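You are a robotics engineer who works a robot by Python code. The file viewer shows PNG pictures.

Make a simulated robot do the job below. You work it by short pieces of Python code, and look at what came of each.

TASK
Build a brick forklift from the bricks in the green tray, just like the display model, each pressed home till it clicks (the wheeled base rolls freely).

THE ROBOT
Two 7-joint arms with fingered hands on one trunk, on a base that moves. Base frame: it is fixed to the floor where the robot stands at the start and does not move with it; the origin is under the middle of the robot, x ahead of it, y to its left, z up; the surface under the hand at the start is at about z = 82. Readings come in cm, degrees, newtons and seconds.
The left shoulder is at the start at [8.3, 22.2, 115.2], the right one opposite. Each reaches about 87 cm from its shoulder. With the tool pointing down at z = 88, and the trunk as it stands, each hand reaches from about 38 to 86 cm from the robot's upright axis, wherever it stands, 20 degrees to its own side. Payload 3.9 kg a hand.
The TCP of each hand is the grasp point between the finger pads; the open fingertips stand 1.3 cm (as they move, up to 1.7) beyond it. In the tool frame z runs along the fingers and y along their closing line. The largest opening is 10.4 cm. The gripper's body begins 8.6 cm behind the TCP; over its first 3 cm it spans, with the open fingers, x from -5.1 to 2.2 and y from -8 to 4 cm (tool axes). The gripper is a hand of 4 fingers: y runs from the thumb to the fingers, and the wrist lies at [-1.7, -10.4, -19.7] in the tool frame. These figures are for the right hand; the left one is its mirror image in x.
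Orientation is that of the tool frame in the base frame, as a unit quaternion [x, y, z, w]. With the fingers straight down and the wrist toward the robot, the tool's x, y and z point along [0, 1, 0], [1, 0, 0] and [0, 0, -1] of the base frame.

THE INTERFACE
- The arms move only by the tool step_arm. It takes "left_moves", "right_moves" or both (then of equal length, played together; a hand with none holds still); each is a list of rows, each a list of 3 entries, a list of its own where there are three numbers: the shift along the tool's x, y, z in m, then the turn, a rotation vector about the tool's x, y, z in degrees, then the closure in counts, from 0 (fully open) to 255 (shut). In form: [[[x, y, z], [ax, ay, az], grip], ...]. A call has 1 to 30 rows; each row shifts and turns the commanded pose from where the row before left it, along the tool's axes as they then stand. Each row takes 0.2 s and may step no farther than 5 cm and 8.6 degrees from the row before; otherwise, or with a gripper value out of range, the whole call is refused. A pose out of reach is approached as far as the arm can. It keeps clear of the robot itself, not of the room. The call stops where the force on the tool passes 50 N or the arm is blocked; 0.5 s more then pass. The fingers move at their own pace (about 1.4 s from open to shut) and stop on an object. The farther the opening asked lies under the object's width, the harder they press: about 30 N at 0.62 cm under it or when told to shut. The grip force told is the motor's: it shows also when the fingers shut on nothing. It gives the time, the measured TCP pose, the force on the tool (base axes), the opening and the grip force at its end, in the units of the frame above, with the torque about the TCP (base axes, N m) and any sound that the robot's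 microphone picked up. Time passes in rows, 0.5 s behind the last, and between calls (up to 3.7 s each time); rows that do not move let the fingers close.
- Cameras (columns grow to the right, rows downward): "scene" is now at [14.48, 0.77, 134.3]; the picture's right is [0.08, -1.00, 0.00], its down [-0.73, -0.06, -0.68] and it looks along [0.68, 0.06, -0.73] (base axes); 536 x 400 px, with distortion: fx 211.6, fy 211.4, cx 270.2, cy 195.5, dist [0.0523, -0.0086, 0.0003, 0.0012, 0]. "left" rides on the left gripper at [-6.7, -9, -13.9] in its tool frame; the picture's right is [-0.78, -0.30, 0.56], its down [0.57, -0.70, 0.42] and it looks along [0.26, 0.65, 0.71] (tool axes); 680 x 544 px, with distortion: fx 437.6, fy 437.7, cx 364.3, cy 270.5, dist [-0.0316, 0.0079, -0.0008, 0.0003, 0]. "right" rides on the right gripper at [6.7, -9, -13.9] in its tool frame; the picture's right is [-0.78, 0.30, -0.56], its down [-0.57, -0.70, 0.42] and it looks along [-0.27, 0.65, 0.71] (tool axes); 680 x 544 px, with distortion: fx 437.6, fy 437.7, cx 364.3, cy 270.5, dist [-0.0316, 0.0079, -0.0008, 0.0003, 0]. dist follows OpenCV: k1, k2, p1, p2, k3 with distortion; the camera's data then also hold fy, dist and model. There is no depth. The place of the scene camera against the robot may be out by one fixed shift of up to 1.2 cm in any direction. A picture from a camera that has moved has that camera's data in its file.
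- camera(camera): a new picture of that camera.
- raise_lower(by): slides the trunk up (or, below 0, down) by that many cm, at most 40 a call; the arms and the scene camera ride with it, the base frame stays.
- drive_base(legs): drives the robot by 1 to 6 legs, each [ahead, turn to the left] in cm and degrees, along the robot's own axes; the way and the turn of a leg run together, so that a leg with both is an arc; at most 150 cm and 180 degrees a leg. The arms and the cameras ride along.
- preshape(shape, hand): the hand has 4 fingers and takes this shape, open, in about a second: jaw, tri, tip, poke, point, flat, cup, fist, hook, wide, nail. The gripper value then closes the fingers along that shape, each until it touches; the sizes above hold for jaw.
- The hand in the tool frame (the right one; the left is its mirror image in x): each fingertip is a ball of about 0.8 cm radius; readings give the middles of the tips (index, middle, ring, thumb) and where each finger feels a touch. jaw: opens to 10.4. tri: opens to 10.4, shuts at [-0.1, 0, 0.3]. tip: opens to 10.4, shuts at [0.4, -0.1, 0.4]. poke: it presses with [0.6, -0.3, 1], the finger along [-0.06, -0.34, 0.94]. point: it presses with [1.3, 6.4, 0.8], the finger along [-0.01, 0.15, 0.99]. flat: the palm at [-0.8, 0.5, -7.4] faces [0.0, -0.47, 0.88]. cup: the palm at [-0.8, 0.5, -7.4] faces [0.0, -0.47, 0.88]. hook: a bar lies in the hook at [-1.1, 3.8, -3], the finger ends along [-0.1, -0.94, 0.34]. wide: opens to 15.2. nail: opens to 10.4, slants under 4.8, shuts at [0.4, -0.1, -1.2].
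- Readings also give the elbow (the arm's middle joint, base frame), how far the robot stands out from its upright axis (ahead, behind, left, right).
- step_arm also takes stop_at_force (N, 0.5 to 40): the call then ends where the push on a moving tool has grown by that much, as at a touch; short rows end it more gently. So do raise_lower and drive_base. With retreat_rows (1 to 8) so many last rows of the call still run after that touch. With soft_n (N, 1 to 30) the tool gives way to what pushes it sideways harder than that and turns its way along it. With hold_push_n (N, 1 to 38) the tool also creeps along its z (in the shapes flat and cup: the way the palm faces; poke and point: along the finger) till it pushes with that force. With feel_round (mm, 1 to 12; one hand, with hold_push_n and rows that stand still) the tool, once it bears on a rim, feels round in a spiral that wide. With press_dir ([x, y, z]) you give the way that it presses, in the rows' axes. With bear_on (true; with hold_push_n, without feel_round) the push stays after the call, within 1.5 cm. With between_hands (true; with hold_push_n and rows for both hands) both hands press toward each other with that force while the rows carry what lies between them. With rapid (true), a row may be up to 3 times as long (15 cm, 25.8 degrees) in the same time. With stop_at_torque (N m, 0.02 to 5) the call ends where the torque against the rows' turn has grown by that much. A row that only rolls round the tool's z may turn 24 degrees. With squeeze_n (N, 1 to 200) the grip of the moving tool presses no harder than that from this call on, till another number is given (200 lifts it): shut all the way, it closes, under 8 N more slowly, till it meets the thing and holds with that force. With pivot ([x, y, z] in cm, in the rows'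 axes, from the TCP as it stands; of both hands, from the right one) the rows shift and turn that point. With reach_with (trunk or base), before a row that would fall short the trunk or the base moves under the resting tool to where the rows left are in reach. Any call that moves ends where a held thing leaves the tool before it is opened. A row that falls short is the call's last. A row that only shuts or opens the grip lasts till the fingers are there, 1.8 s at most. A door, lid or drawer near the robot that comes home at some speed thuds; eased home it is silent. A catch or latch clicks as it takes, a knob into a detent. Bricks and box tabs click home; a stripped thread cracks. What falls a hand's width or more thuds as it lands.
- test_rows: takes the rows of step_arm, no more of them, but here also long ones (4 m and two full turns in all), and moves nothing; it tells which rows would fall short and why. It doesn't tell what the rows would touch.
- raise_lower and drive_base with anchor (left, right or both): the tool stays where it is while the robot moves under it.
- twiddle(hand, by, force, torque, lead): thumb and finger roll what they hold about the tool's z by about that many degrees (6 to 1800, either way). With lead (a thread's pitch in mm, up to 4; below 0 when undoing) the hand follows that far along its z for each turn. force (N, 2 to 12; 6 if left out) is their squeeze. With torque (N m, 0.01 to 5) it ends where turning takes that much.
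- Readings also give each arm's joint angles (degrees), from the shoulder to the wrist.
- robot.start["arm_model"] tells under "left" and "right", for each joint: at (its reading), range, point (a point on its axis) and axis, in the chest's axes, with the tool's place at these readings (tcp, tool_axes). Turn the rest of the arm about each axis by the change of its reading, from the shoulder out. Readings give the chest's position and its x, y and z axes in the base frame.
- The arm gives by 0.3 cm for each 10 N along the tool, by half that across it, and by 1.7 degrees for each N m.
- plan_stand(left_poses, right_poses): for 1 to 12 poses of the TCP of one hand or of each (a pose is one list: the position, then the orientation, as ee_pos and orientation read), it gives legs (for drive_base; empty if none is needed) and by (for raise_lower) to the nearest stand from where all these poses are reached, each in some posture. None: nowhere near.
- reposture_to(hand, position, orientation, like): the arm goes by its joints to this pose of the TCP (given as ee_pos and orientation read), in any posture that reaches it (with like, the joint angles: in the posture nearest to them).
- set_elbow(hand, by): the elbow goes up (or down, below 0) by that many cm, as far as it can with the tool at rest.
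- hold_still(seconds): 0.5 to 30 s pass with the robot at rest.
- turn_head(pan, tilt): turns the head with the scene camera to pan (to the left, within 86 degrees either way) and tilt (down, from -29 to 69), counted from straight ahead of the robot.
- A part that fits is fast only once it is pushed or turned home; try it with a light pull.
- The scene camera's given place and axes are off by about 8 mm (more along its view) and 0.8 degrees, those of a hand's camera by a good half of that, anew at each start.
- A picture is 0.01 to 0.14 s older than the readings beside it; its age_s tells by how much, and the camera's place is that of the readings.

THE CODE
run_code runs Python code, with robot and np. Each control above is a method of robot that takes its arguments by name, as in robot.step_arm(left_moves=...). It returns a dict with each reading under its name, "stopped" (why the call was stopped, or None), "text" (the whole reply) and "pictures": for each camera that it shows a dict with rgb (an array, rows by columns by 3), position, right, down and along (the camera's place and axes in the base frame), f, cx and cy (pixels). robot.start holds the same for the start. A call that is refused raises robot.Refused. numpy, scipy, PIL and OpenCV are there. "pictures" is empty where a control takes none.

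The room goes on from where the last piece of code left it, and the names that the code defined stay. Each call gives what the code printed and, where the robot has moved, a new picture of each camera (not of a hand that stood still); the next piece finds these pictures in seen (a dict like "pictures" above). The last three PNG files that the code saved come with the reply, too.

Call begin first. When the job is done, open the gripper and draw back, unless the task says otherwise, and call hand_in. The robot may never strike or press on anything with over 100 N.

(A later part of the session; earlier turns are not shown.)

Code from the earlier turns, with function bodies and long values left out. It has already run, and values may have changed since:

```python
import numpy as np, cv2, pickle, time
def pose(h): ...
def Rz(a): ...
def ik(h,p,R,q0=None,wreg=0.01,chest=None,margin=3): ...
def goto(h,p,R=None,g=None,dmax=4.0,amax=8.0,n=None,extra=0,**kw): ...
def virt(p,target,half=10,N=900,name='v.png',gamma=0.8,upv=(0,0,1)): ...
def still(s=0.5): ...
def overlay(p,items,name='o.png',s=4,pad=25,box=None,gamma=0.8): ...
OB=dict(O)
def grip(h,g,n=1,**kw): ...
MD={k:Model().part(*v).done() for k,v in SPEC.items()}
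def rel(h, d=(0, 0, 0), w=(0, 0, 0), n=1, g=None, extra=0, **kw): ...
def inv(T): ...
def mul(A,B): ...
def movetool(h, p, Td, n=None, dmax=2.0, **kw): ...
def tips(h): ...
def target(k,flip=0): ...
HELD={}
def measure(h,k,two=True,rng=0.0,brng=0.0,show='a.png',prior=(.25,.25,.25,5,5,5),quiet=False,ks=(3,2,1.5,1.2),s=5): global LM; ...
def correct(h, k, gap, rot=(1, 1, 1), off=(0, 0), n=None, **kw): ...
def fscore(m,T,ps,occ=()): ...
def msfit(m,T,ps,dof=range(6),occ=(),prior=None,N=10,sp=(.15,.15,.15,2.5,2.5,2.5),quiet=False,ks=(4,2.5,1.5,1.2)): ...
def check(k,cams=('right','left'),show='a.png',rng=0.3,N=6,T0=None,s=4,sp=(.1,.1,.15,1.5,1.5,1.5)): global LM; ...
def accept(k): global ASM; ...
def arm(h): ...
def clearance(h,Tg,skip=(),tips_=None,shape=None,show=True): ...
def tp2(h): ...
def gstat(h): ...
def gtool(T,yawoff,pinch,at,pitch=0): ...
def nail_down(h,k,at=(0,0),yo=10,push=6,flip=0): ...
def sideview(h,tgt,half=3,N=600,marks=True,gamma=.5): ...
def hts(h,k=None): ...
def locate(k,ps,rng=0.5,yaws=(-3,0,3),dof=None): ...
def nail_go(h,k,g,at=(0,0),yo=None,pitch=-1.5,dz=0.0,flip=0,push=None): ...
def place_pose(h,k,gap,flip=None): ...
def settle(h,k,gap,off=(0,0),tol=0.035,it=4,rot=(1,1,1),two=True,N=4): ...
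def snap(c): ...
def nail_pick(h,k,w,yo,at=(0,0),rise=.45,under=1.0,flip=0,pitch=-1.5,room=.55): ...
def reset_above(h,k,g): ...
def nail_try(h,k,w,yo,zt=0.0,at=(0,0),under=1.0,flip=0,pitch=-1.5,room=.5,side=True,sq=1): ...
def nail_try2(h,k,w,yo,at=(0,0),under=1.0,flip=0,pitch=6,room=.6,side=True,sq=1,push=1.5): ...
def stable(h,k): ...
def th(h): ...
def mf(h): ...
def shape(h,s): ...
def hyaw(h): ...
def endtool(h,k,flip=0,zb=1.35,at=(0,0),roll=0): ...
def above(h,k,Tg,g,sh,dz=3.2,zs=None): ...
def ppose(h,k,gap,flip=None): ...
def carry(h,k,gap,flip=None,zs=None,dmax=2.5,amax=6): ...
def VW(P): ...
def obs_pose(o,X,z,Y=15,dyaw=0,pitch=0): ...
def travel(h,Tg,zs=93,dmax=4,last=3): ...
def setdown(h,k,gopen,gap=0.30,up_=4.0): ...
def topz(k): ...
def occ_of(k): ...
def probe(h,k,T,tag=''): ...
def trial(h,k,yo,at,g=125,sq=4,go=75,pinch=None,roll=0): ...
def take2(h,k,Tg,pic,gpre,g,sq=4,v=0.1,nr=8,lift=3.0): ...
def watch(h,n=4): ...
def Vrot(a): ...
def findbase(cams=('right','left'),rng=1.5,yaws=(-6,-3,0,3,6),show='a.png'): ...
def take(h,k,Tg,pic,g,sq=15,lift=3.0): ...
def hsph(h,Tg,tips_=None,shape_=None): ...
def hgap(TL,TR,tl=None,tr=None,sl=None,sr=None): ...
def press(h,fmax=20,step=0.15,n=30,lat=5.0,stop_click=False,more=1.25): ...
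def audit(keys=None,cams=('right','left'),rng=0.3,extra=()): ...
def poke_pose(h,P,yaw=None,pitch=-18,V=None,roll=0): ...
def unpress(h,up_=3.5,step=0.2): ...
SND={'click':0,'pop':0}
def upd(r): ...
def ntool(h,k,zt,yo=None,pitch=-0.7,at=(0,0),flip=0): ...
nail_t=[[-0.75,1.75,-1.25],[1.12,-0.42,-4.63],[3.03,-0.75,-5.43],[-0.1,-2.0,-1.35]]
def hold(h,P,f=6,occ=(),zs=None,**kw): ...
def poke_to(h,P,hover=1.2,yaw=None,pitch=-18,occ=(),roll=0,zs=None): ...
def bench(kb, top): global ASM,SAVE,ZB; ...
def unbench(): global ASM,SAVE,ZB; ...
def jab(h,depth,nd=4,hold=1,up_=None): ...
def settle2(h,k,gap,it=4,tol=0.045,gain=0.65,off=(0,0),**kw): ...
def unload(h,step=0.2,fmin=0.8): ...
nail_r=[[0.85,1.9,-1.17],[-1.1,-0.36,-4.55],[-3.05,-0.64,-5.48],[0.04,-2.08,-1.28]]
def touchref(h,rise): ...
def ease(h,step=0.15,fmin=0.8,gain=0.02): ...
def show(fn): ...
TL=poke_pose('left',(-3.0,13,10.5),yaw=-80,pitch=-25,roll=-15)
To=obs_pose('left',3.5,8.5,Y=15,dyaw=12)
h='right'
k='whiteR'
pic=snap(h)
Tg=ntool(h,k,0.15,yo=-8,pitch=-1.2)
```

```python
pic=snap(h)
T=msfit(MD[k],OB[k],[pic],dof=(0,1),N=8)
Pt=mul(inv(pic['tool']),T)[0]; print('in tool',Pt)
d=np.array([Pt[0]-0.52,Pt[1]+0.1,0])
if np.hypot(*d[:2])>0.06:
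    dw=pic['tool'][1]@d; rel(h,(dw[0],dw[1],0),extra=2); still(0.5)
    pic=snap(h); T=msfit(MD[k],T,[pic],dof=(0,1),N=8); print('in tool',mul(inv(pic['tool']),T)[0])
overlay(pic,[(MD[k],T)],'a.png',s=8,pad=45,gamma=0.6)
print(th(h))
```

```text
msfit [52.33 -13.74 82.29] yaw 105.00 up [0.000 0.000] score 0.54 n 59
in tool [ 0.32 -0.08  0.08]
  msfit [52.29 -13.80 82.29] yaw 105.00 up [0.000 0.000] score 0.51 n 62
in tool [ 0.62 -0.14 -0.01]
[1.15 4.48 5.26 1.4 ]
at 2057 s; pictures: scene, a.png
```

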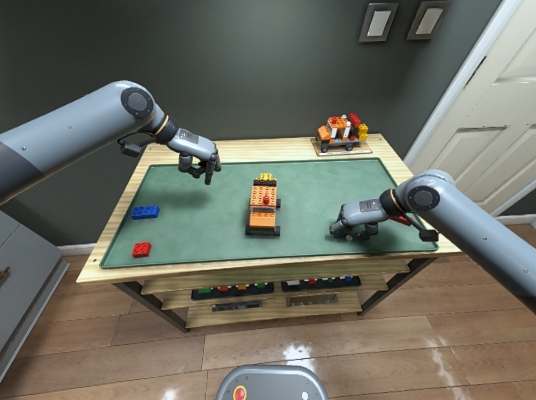

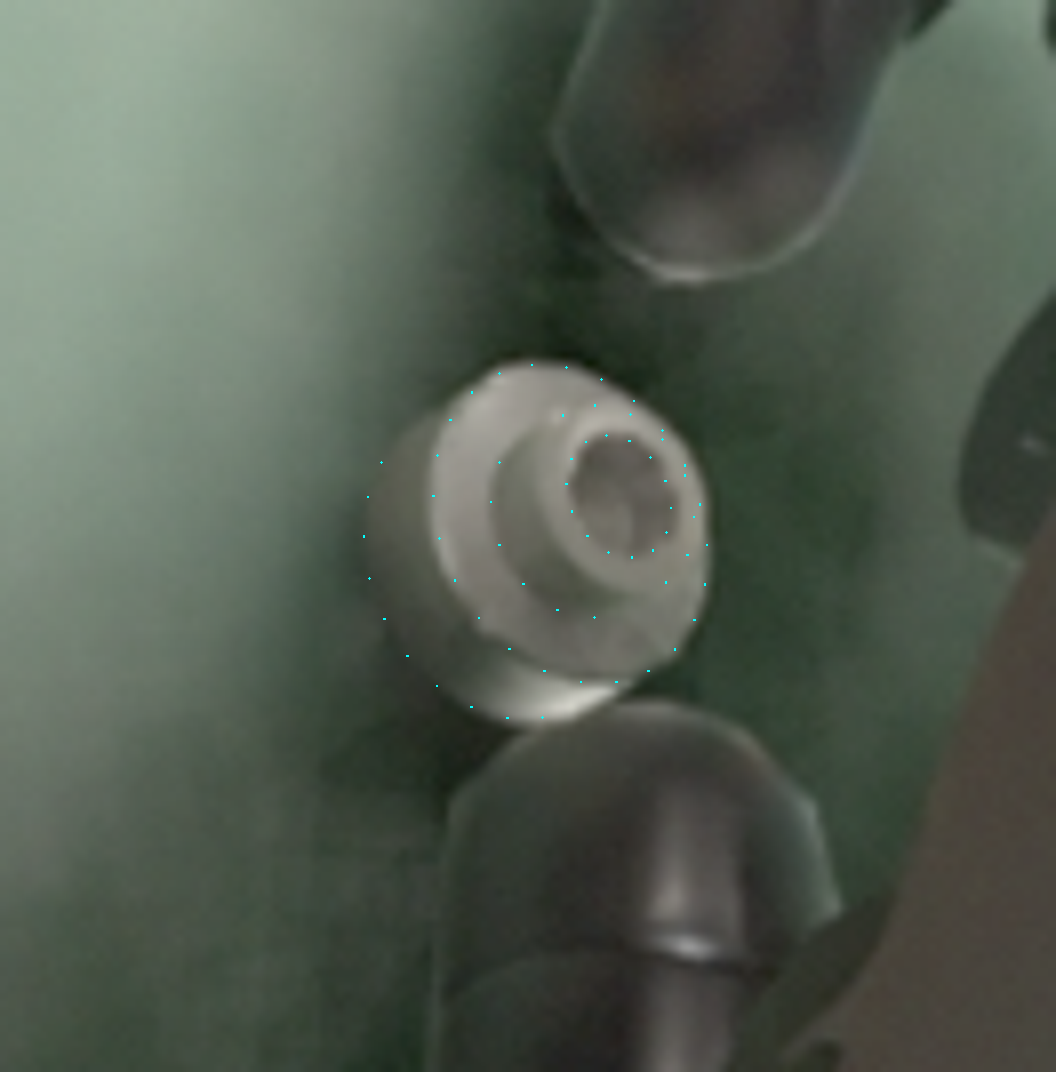

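```python
OB[k]=(T[0],Rz(105))
HELD[h]=mul(inv(pose(h)),OB[k])
grip(h,255,n=8,squeeze_n=5); still(0.5); gstat(h); print(th(h))
rel(h,(0,0,1.2),n=4,extra=2); gstat(h)
pic=snap(h)
T=msfit(MD[k],mul(pic['tool'],HELD[h]),[pic],dof=range(5),N=12,prior=(0.3,0.3,0.3,8,8))
print(mul(inv(pic['tool']),T)[0])
overlay(pic,[(MD[k],T)],'a.png',s=8,pad=45,gamma=0.6)
```

```text
g 255 w 0.81 gf 5.2 z 82.31 [[0.86, 0.98, -1.18], [-0.02, -1.62, -1.26]] [[0.85, 0.48, -0.61], None, None, [0.47, -1.11, -0.46]] [-0.13, 0.74, 2.47]
[1.21 5.55 6.24 1.26]
   g 255 w 0.76 gf 5.0 z 83.48 [[0.85, 0.87, -1.07], [0.11, -1.6, -1.3]] [[0.82, 0.41, -0.53], None, None, [0.53, -1.1, -0.39]] [0.21, -0.1, -0.11]
  msfit [52.39 -14.03 83.38] yaw 105.03 up [0.002 0.040] score 0.49 n 45
[ 0.61 -0.31  0.08]
at 2062 s; pictures: scene, right, a.png
```

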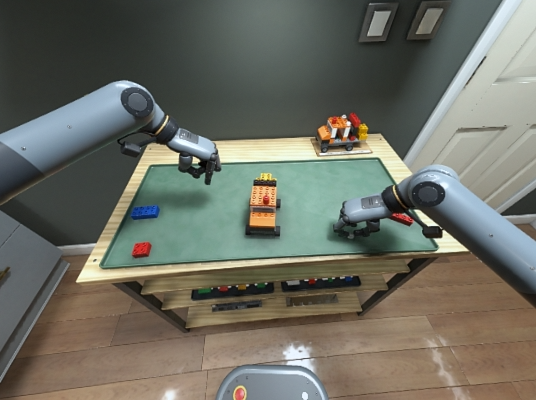

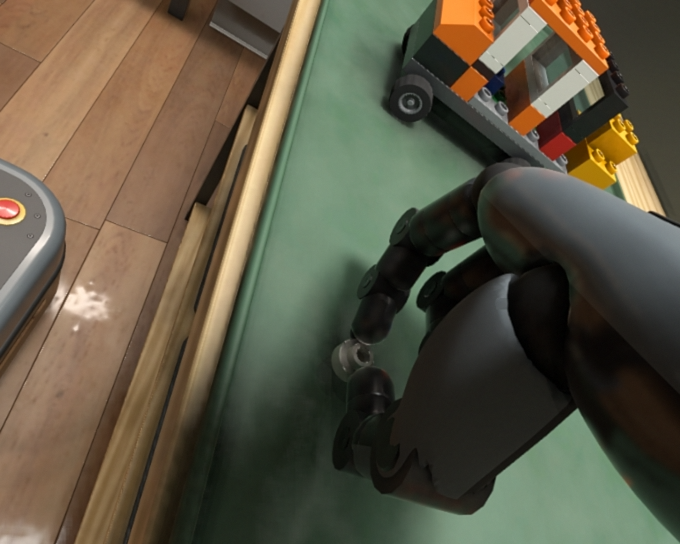

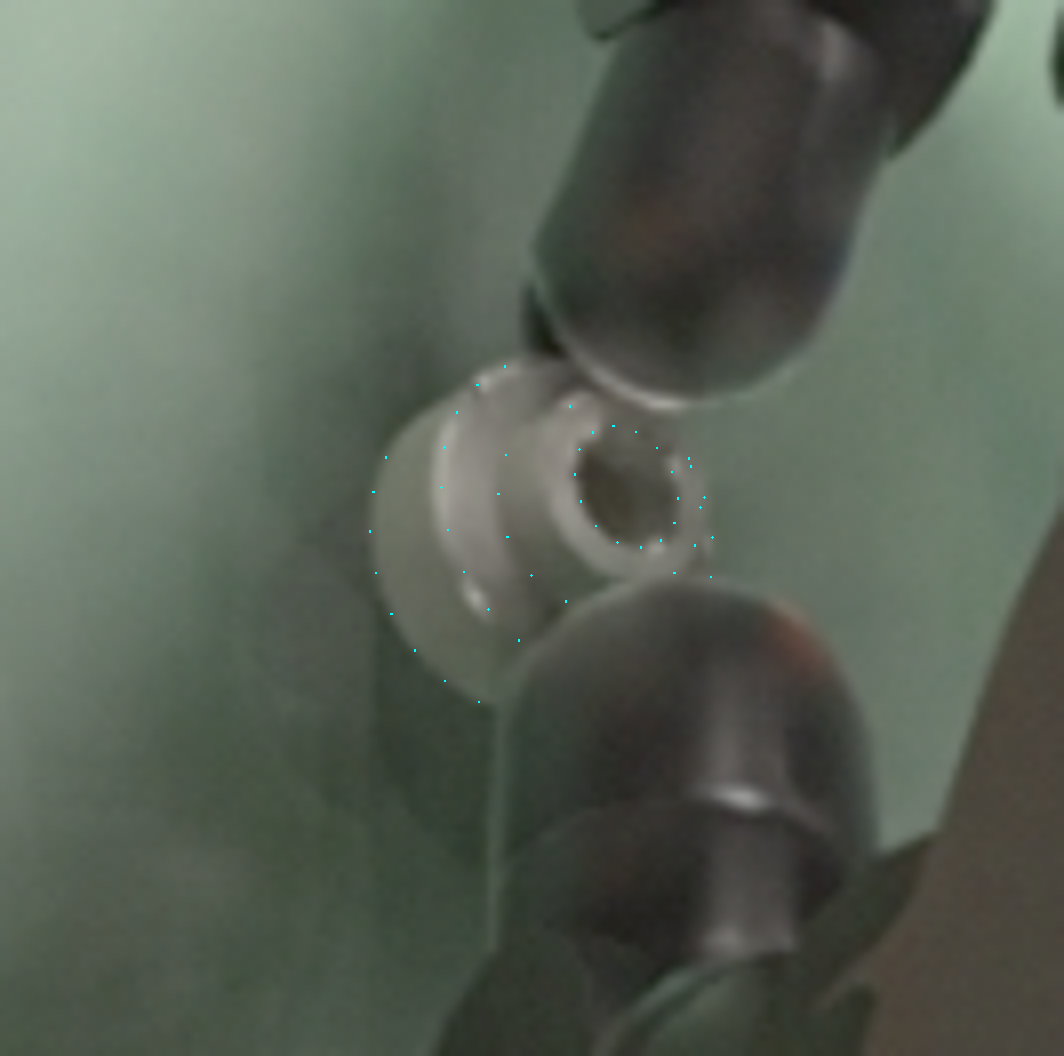

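```python
HELD[h]=mul(inv(pic['tool']),T)
for i in range(3):
    still(2.0); gstat(h)
    pic=snap(h)
    T=msfit(MD[k],mul(pic['tool'],HELD[h]),[pic],dof=range(5),N=8,prior=(0.15,0.15,0.15,6,6),quiet=True)
    Hh=mul(inv(pic['tool']),T); print(Hh[0],np.round(T[1][:,2],3))
overlay(pic,[(MD[k],T)],'a.png',s=8,pad=45,gamma=0.6)
```

```text
g 255 w 0.77 gf 4.9 z 83.47 [[0.8, 0.97, -1.12], [0.06, -1.67, -1.39]] [[0.69, 0.5, -0.47], None, None, [0.44, -1.1, -0.38]] [0.09, -0.05, -0.01]
[ 0.58 -0.29  0.1 ] [-0.05  0.1   0.99]
   g 255 w 0.78 gf 4.7 z 83.47 [[0.8, 0.97, -1.12], [0.06, -1.67, -1.39]] [[0.69, 0.48, -0.55], None, None, [0.52, -1.08, -0.5]] [-0.23, 0.32, -0.09]
[ 0.67 -0.39 -0.14] [-0.08  0.08  0.99]
   g 255 w 0.73 gf 5.6 z 83.47 [[0.8, 0.97, -1.12], [0.11, -1.58, -1.29]] [[0.66, 0.55, -0.46], None, None, [0.47, -1.07, -0.42]] [-0.07, 0.11, 0.14]
[ 0.64 -0.34  0.  ] [-0.04  0.08  1.  ]
at 2068 s; pictures: scene, a.png
```

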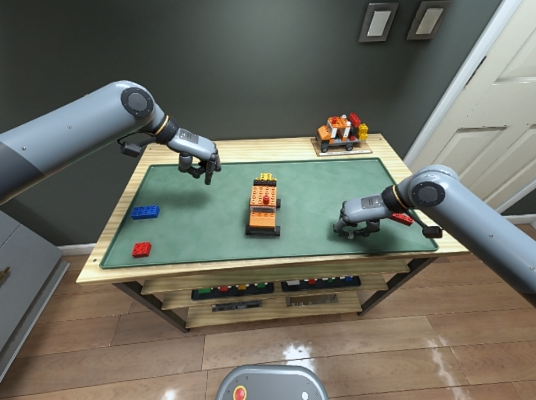

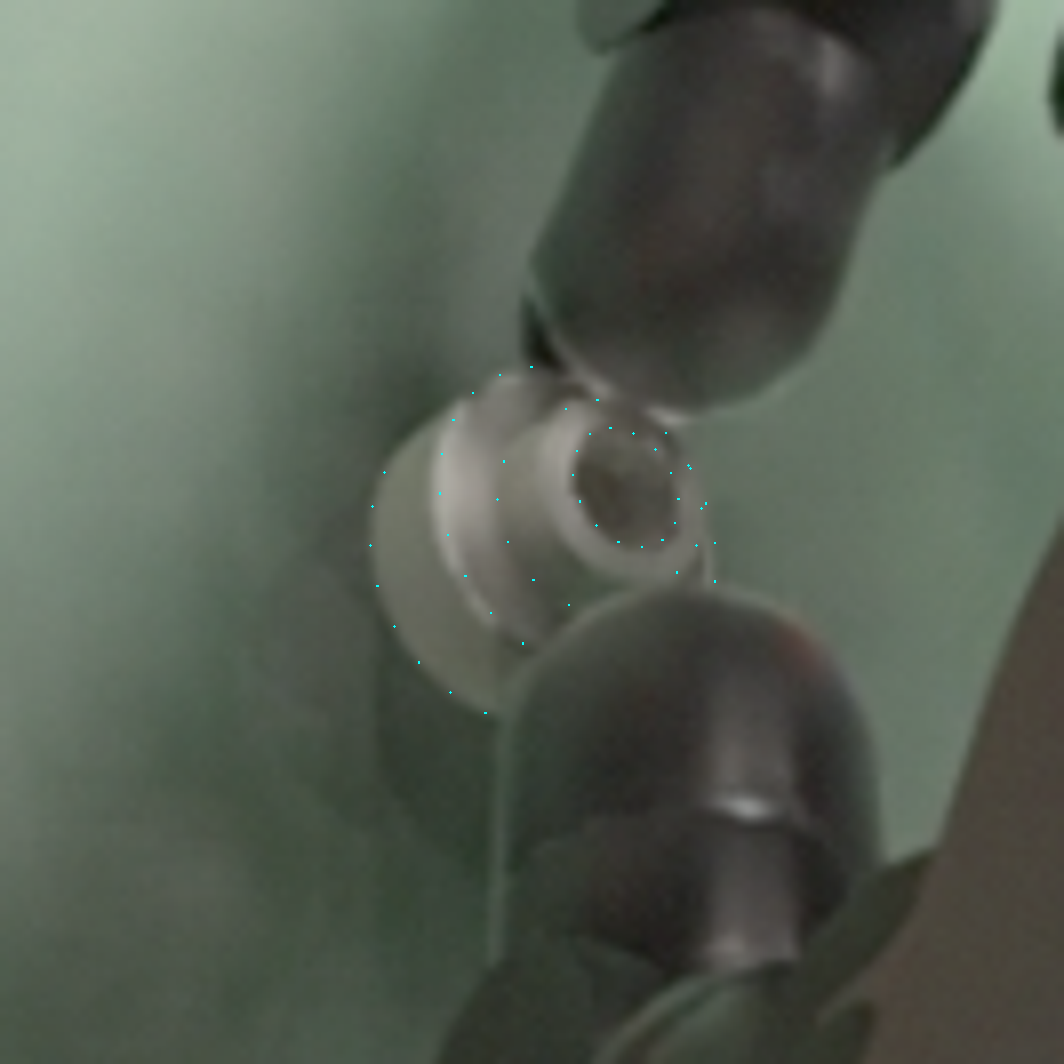

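```python
Rt=pose(h)[1]
HELD[h]=(np.array([0.6,-0.3,0.05]),Rt.T@Rz(105))
def rpose(h,k,gap,yaw):
    # tool pose that puts the held round part upright over its seat, with the tool at the given yaw
    R0=pose(h)[1]; y0=np.degrees(np.arctan2(R0[1,1],R0[0,1]))
    Rp=R0@HELD[h][1]; yp=np.degrees(np.arctan2(Rp[1,0],Rp[0,0]))
    G=mul(OB['base'],target(k)); return mul((G[0]+[0,0,gap],Rz(yp+yaw-y0)),inv(HELD[h]))
Tp=rpose(h,k,1.8,54); print(Tp[0],np.round(Tp[1][:,2],3))
clearance(h,rpose(h,k,0,54),skip=(k,))
print(hgap(pose('left'),Tp))
goto(h,np.array([57,-6,84.0]),Rt,dmax=1.2,amax=4); gstat(h)
goto(h,np.array([57,-3,96.0]),Tp[1],dmax=1.2,amax=4); gstat(h)
goto(h,np.r_[Tp[0][:2],96.0],Tp[1],dmax=1.0,amax=4)
goto(h,Tp[0],Tp[1],dmax=0.8,amax=4); still(0.5); gstat(h)
measure(h,k,rng=0.3,brng=0.3,s=8,prior=(0.2,0.2,0.2,4,4,4))
```

```text
[54.94  8.18 94.39] [ 0.01  0.01 -1.  ]
   clear [(0.15, '*roof'), (0.64, '*winK'), (0.78, '*winB')]
9.454025767156462
   g 255 w 0.73 gf 4.9 z 83.98 [[0.8, 0.97, -1.12], [0.11, -1.58, -1.29]] [[0.67, 0.52, -0.53], None, None, [0.53, -1.14, -0.38]] None
   g 255 w 0.73 gf 4.6 z 96.08 [[0.8, 0.97, -1.12], [0.11, -1.58, -1.29]] [[0.7, 0.55, -0.51], None, None, [0.5, -1.11, -0.39]] None
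   g 255 w 0.74 gf 5.1 z 94.49 [[0.77, 0.93, -1.0], [0.11, -1.58, -1.29]] [[0.72, 0.41, -0.5], None, None, [0.56, -1.04, -0.38]] [-0.32, 0.22, 0.15]
  veh right [51.25 9.95 85.57] yaw 15.64 up [0.000 0.000] score 0.62 n 1411
  veh left [51.33 9.95 85.61] yaw 15.75 up [0.000 0.000] score 0.61 n 2336
  msfit [2.42 -2.29 8.86] yaw 46.33 up [-0.022 0.054] score 0.67 n 89
  whiteR err xyz [0.02 0.11 1.82] rot [-3.1 -1.3 0.0] hand [ 0.62 -0.34  0.01]
at 2077 s; pictures: scene, right, a.png
```

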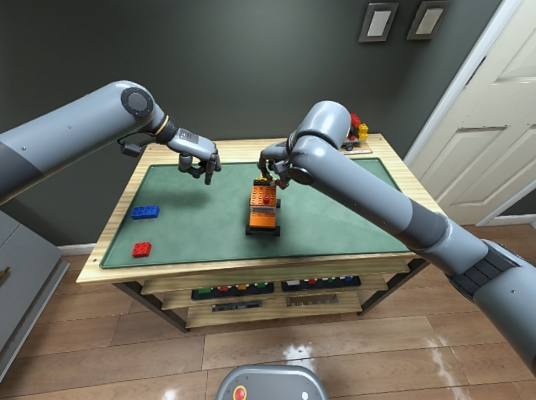

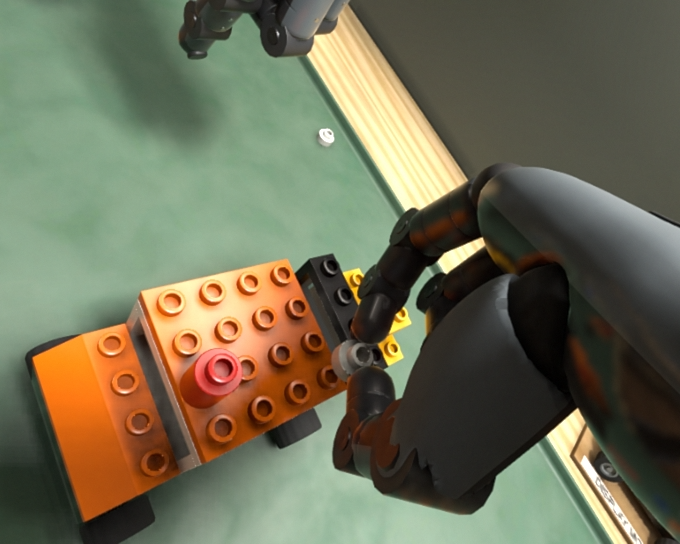

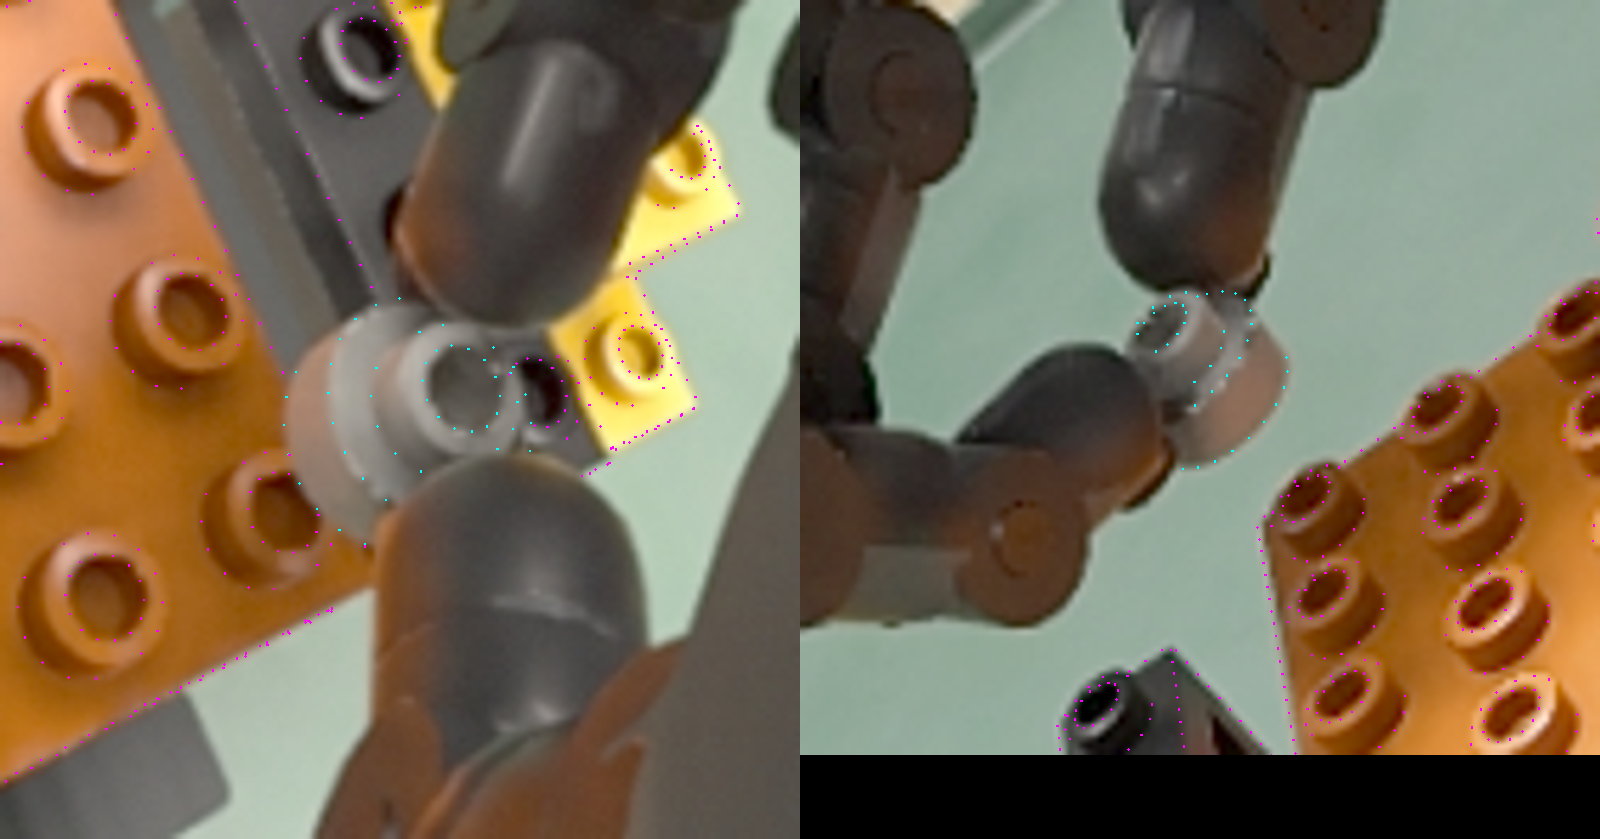

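```python
MK=dict(quiet=True,N=10,s=8,prior=(0.2,0.2,0.2,4,4,4))
correct(h,k,0.9,rot=(0.6,0.6,0)); still(0.5); measure(h,k,**MK)
correct(h,k,0.55,rot=(0.5,0.5,0)); still(0.5); measure(h,k,**MK)
for i in range(5):
    E=LM['E']
    if np.abs(E[0][:2]).max()<0.045 and abs(E[0][2]-0.5)<0.1: break
    correct(h,k,0.5,rot=(0.3,0.3,0)); still(0.5); measure(h,k,**MK)
gstat(h)
```

```text
whiteR err xyz [-0.06 -0.02 0.94] rot [-0.9 -0.6 0.0] hand [ 0.63 -0.35 -0.01]
  whiteR err xyz [0.05 0.02 0.53] rot [0.3 -0.7 0.0] hand [ 0.64 -0.35 -0.01]
  whiteR err xyz [-0.02 -0.07 0.50] rot [-0.4 -0.3 0.0] hand [ 0.62 -0.34  0.  ]
  whiteR err xyz [0.01 0.06 0.48] rot [-0.1 -0.7 0.0] hand [ 0.62 -0.33  0.01]
  whiteR err xyz [0.01 -0.04 0.46] rot [-0.3 -0.4 0.0] hand [ 0.62 -0.34  0.01]
   g 255 w 0.74 gf 4.9 z 93.04 [[0.77, 0.93, -1.0], [0.11, -1.58, -1.29]] [[0.72, 0.38, -0.5], None, None, [0.47, -1.09, -0.35]] [0.12, 0.11, 0.15]
at 2082 s; pictures: scene, right, a.png
```

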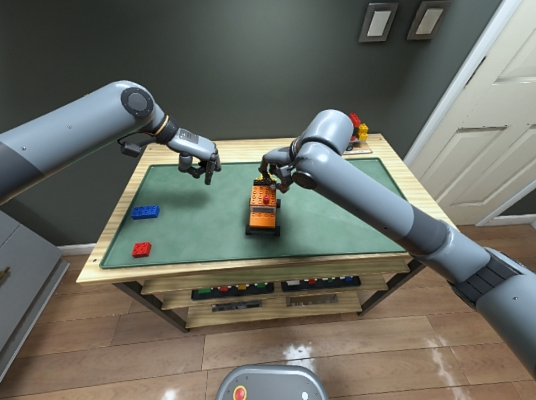

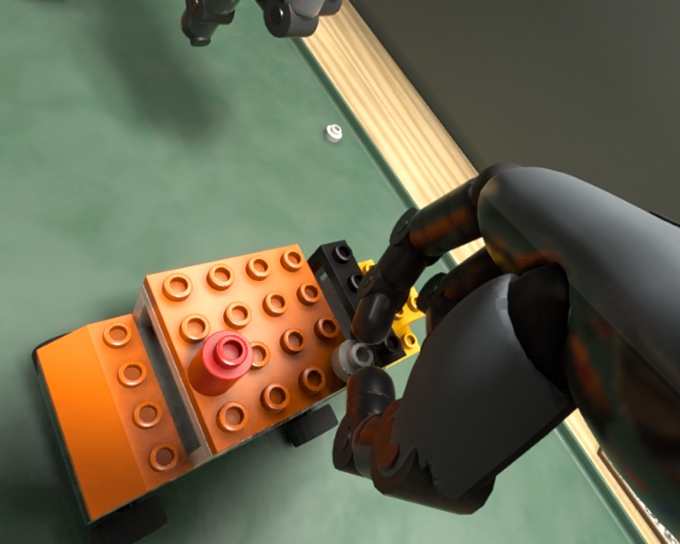

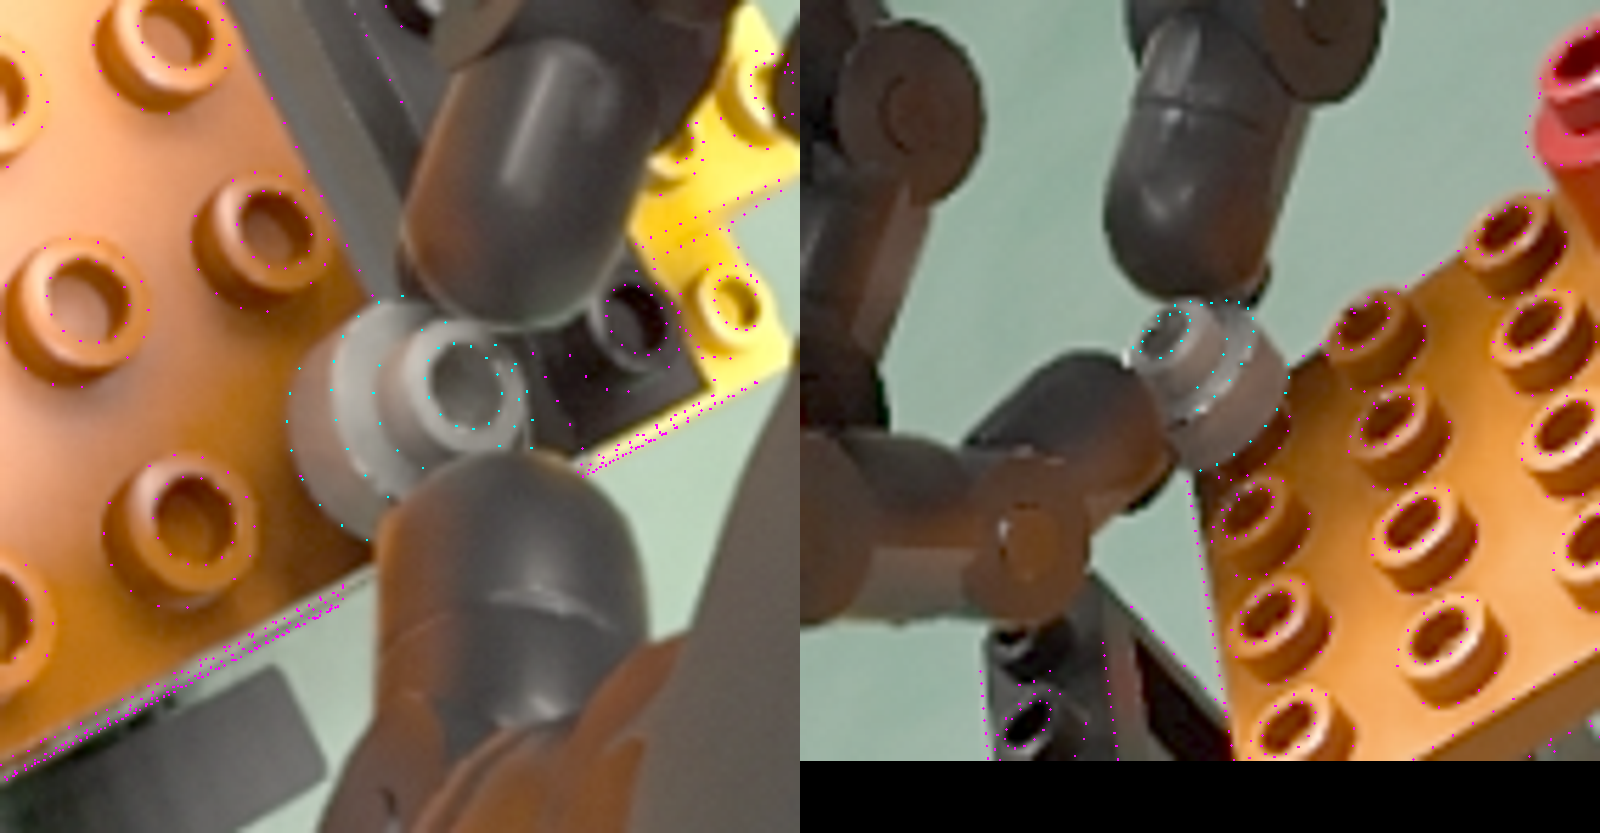

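```python
press(h,fmax=3,step=0.07,n=12,lat=2.0,stop_click=True)
gstat(h); measure(h,k,**MK)
print(SND)
```

```text
press 93.04:0.0 92.94:0.5 92.94:1.1 92.92:2.4 92.96:3.9
   g 255 w 0.71 gf 4.9 z 92.96 [[0.8, 1.07, -1.1], [0.06, -1.43, -1.26]] [[0.63, 0.5, -0.45], None, None, [0.52, -1.14, -0.42]] [-0.34, -0.64, 3.86]
  whiteR err xyz [0.01 0.03 0.31] rot [-0.3 -0.0 0.0] hand [ 0.63 -0.27  0.02]
{'click': 19, 'pop': 2}
at 2086 s; pictures: scene, a.png
```

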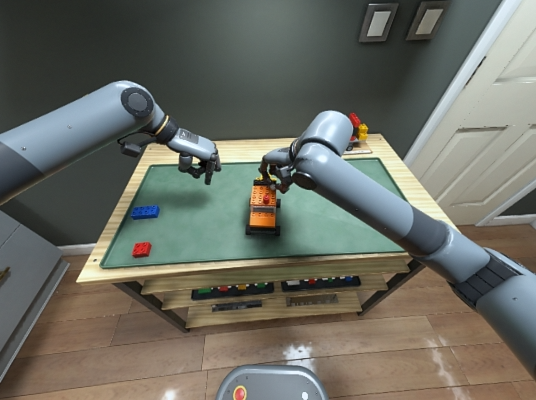

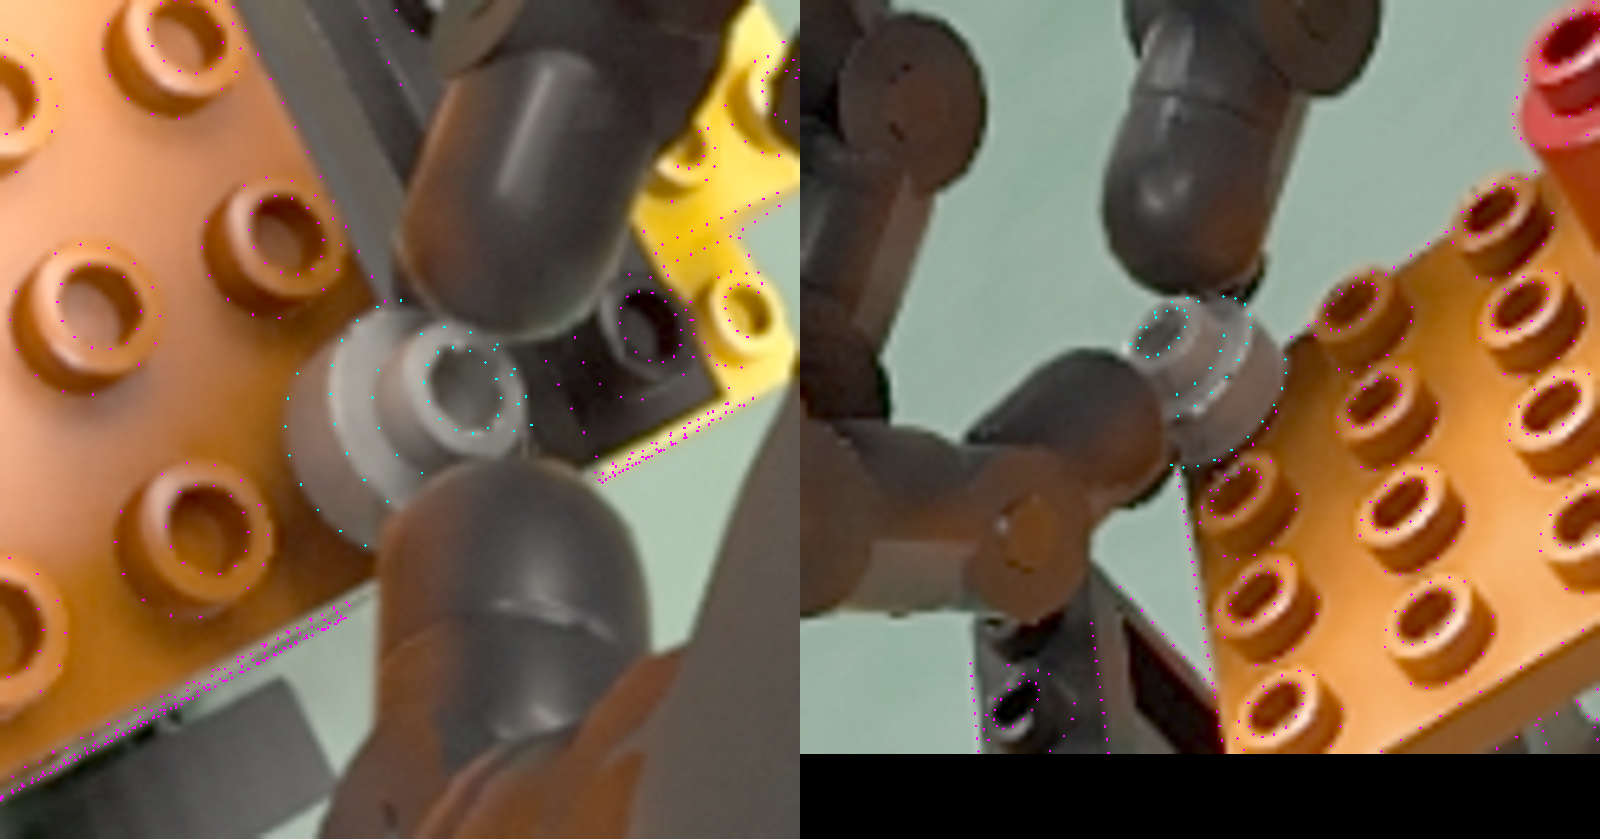

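```python
press(h,fmax=9,step=0.07,n=18,lat=2.5,stop_click=True)
gstat(h); measure(h,k,**MK)
print(SND)
```

```text
>> ['heard: click']
   press 92.96:4.1 92.95:4.2 92.71:3.9 92.68:3.8 92.56:3.3 92.55:3.6 CLICK
   g 255 w 0.91 gf 5.4 z 92.55 [[0.88, 0.96, -1.18], [0.1, -1.66, -1.36]] [[0.69, 0.41, -0.64], None, None, [0.52, -1.08, -0.43]] [-0.12, 0.04, 3.59]
  whiteR err xyz [-0.00 0.01 0.04] rot [0.4 -1.6 0.0] hand [ 0.62 -0.31 -0.07]
{'click': 20, 'pop': 2}
at 2090 s; pictures: scene, right, a.png
```

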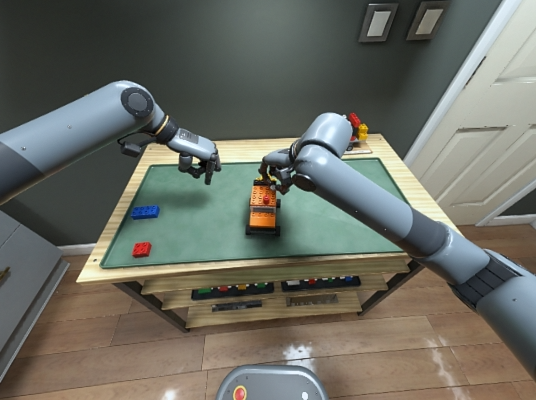

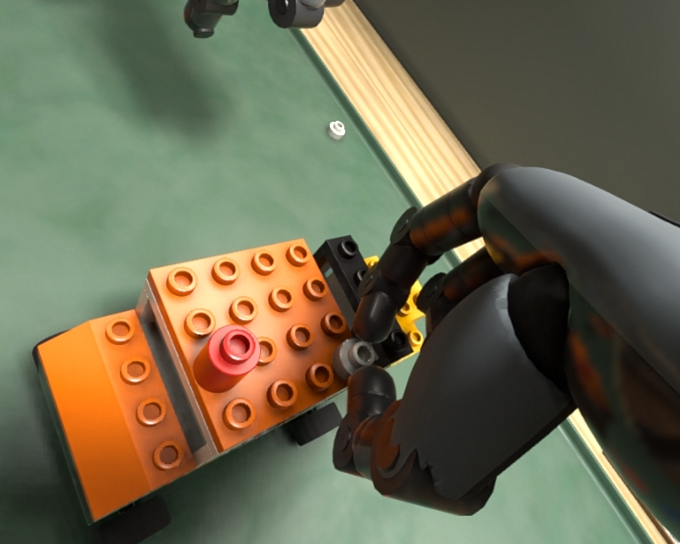

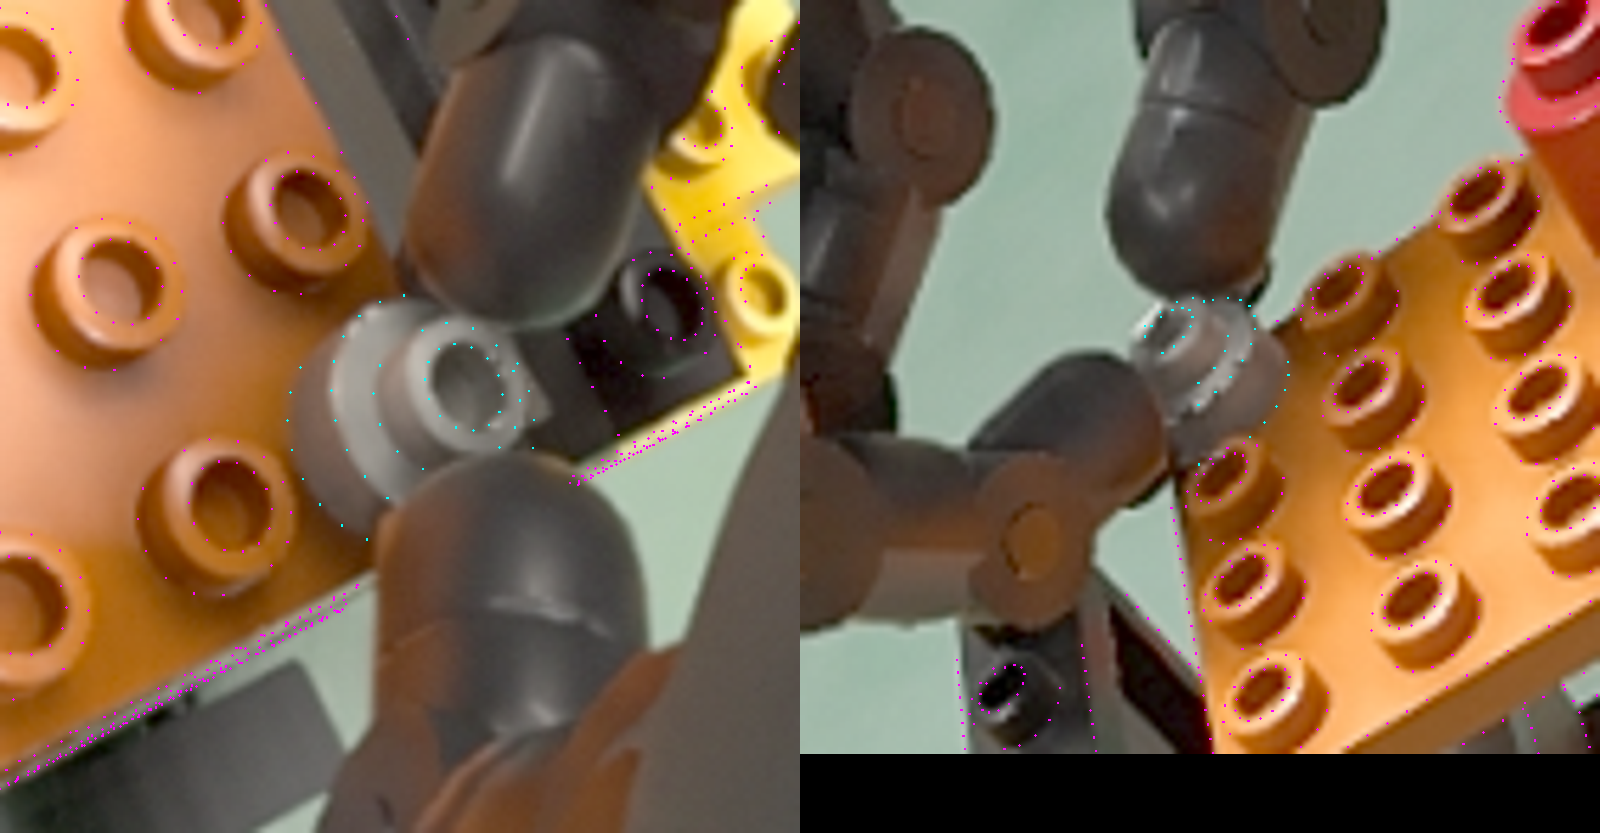

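```python
press(h,fmax=6.5,step=0.07,n=6,lat=2.5)
gstat(h)
ease(h,step=0.07,fmin=2.0)
grip(h,225,n=3); grip(h,195,n=3); gstat(h)
rel(h,(0,0,1),n=3); rel(h,(0,0,3.5),n=3); still(0.5)
accept('whiteR')
audit(['whiteR','redround','roof'])
print(SND)
```

```text
press 92.51:5.6 92.47:5.8 92.45:6.8
   g 255 w 0.99 gf 4.9 z 92.45 [[0.88, 0.96, -1.18], [0.07, -1.62, -1.41]] [[0.71, 0.39, -0.66], None, None, [0.48, -1.14, -0.62]] [0.15, -0.44, 6.78]
   ease 5.9(0.2,-0.5) 4.9(-0.1,-0.4) 4.3(0.1,-0.2) 3.3(0.1,-0.5) 1.1(0.1,0.1)
   g 195 w 2.55 gf 0.1 z 92.41 [[0.92, 1.87, -1.25], [-0.02, -2.19, -1.31]] None [0.06, -0.05, 0.17]
done: ['blue12', 'forkC', 'orangeR', 'black24', 'slope', 'green', 'forkL', 'orangeL', 'redA', 'yellow24', 'yellow22', 'black14', 'winA', 'winB', 'roof', 'redround', 'winK', 'whiteR']
  veh right [51.38 10.03 85.57] yaw 15.80 up [0.000 0.000] score 0.61 n 2098
  veh left [51.35 10.00 85.62] yaw 15.79 up [0.000 0.000] score 0.64 n 2335
  whiteR    [-0.01 -0.01  0.01] [-0.7  0.1  0. ] score 0.66 n 118
  redround  [0.01 0.01 0.01] [ 0.2 -0.6  0. ] score 0.65 n 117
  roof      [-0.01 -0.    0.01] [-0.1  0.  -0.1] score 0.69 n 1110
{'click': 20, 'pop': 2}
at 2100 s; pictures: scene, right
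```

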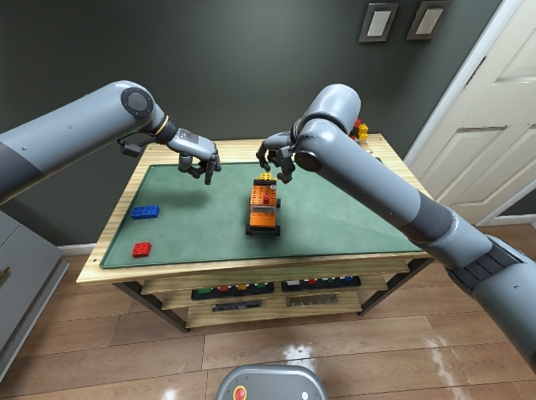

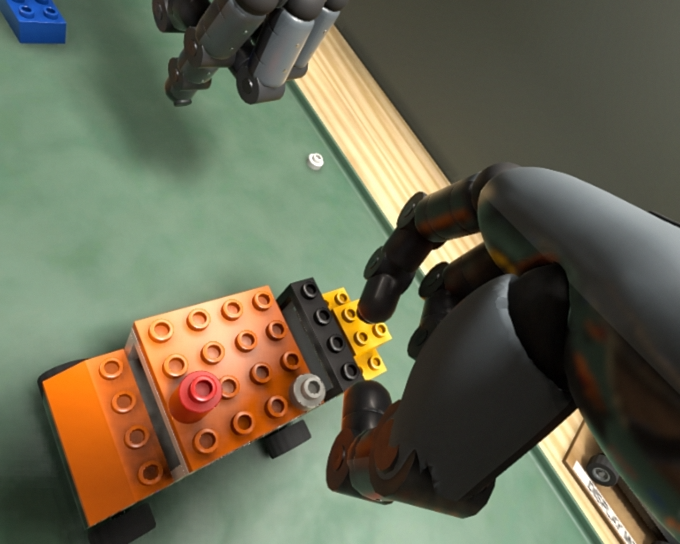

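```python
To=obs_pose('right',3.5,8.5,Y=15,dyaw=-12)
travel('right',To,zs=97.5)
shape('right','jaw'); shape('right','poke')
h='left';k='whiteL'
for yw in (-45,-35,-25):
    OB[k]=(OB[k][0],Rz(yw))
    Tg=ntool(h,k,0,yo=8,pitch=-1.2)
    print(yw,'ik %.2f'%ik(h,Tg[0],Tg[1])[1],end=' '); clearance(h,Tg,skip=(k,),tips_=nail_t,shape='nail')
OB[k]=(OB[k][0],Rz(-35))
Tg=ntool(h,k,0,yo=8,pitch=-1.2)
pic=above(h,k,Tg,195,'nail',dz=2.6,zs=95)
OB[k]=(OB[k][0],Rz(-35))
tips(h)
```

```text
-45 ik 0.05    clear [(1.44, 'rim'), (14.65, '*forkL'), (14.65, '*yellow24')]
-35 ik 0.03    clear [(0.89, 'rim'), (15.33, '*yellow24'), (15.43, '*forkL')]
-25 ik 0.03    clear [(0.41, 'rim'), (15.93, '*yellow24'), (16.14, '*forkL')]
   whiteL [65.69 32.75 82.28] yaw -35.00 up [0.000 0.000] score 0.68 n 62
left t 2111.9 p [65.94 33.35 84.95] yaw -27.1 z [0.019, -0.012, -1.0] F [0.8, -0.3, 0.1] M [0.0, 0.01, -0.02] w 2.43 gf 0.0 stop None
   tips [[-0.93, 1.87, -1.12], [1.07, -0.46, -4.62], [3.02, -0.73, -5.48], [-0.11, -2.11, -1.35]]
at 2112 s; pictures: scene, right, left, a.png
```

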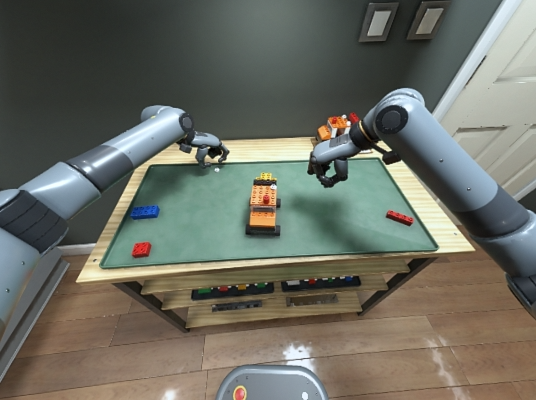

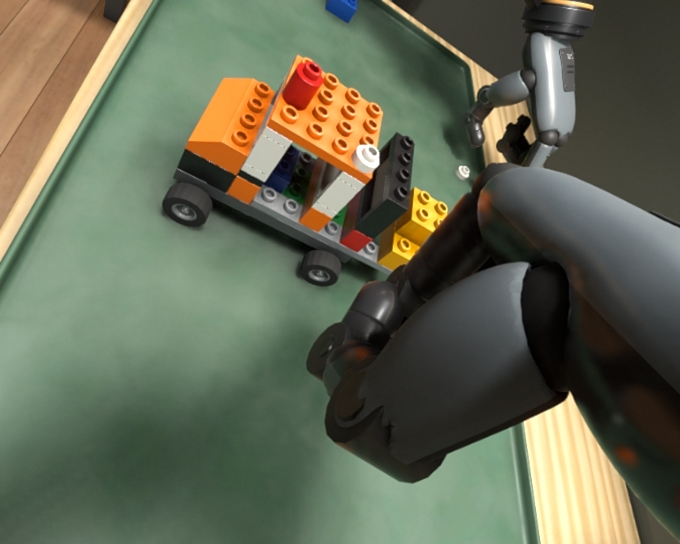

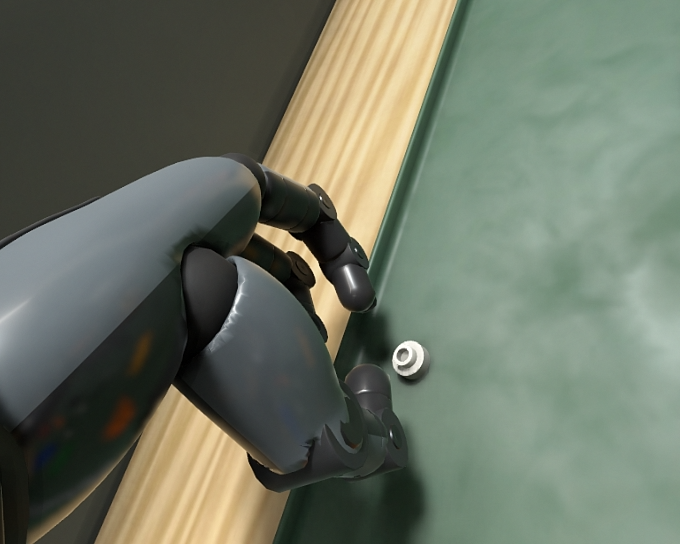

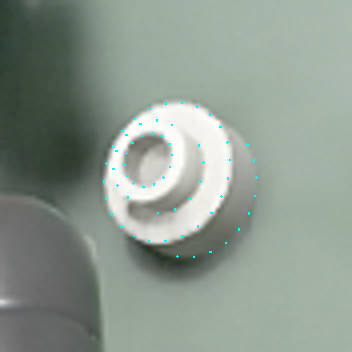

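```python
OB[k]=(OB[k][0],Rz(-40))
Tg=ntool(h,k,0.8,yo=8,pitch=-1.2)
movetool(h,pic,Tg,dmax=0.8); still(0.5)
pic=snap(h); locate(k,[pic],rng=0.3)
OB[k]=(OB[k][0],Rz(-40))
Tg=ntool(h,k,0.15,yo=8,pitch=-1.2)
movetool(h,pic,Tg,dmax=0.4); still(0.5)
touchref(h,0.30)
for i in range(2):
    pic=snap(h)
    T=msfit(MD[k],OB[k],[pic],dof=(0,1),N=8)
    Pt=mul(inv(pic['tool']),T)[0]; print('in tool',Pt)
    d=np.array([Pt[0]+0.56,Pt[1]+0.15,0])
    if i==1 or np.hypot(*d[:2])<0.08: break
    dw=pic['tool'][1]@d*0.7; rel(h,(dw[0],dw[1],0),extra=2); still(0.5)
overlay(pic,[(MD[k],T)],'a.png',s=8,pad=45,gamma=0.6)
print(th(h)); tips(h)
```

```text
whiteL [65.69 32.84 82.29] yaw -40.00 up [0.000 0.000] score 0.67 n 57
   >> ["stopped in row 9 (left hand): the force on the tool changed by as much as was asked; the commanded pose now lies on the row's line, as far along as the tool got"]
   touch tcp -0.25 F 1.3 [0.91 4.36 5.21 1.04]
   now tcp 0.03 [1.19 4.64 5.49 1.32]
  msfit [65.67 32.79 82.29] yaw -40.00 up [0.000 0.000] score 0.67 n 61
in tool [-0.53 -0.19  0.09]
[1.19 4.64 5.49 1.32]
   tips [[-0.93, 1.87, -1.12], [1.07, -0.46, -4.62], [3.02, -0.73, -5.48], [-0.01, -2.09, -1.33]]
at 2119 s; pictures: scene, left, a.png
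```

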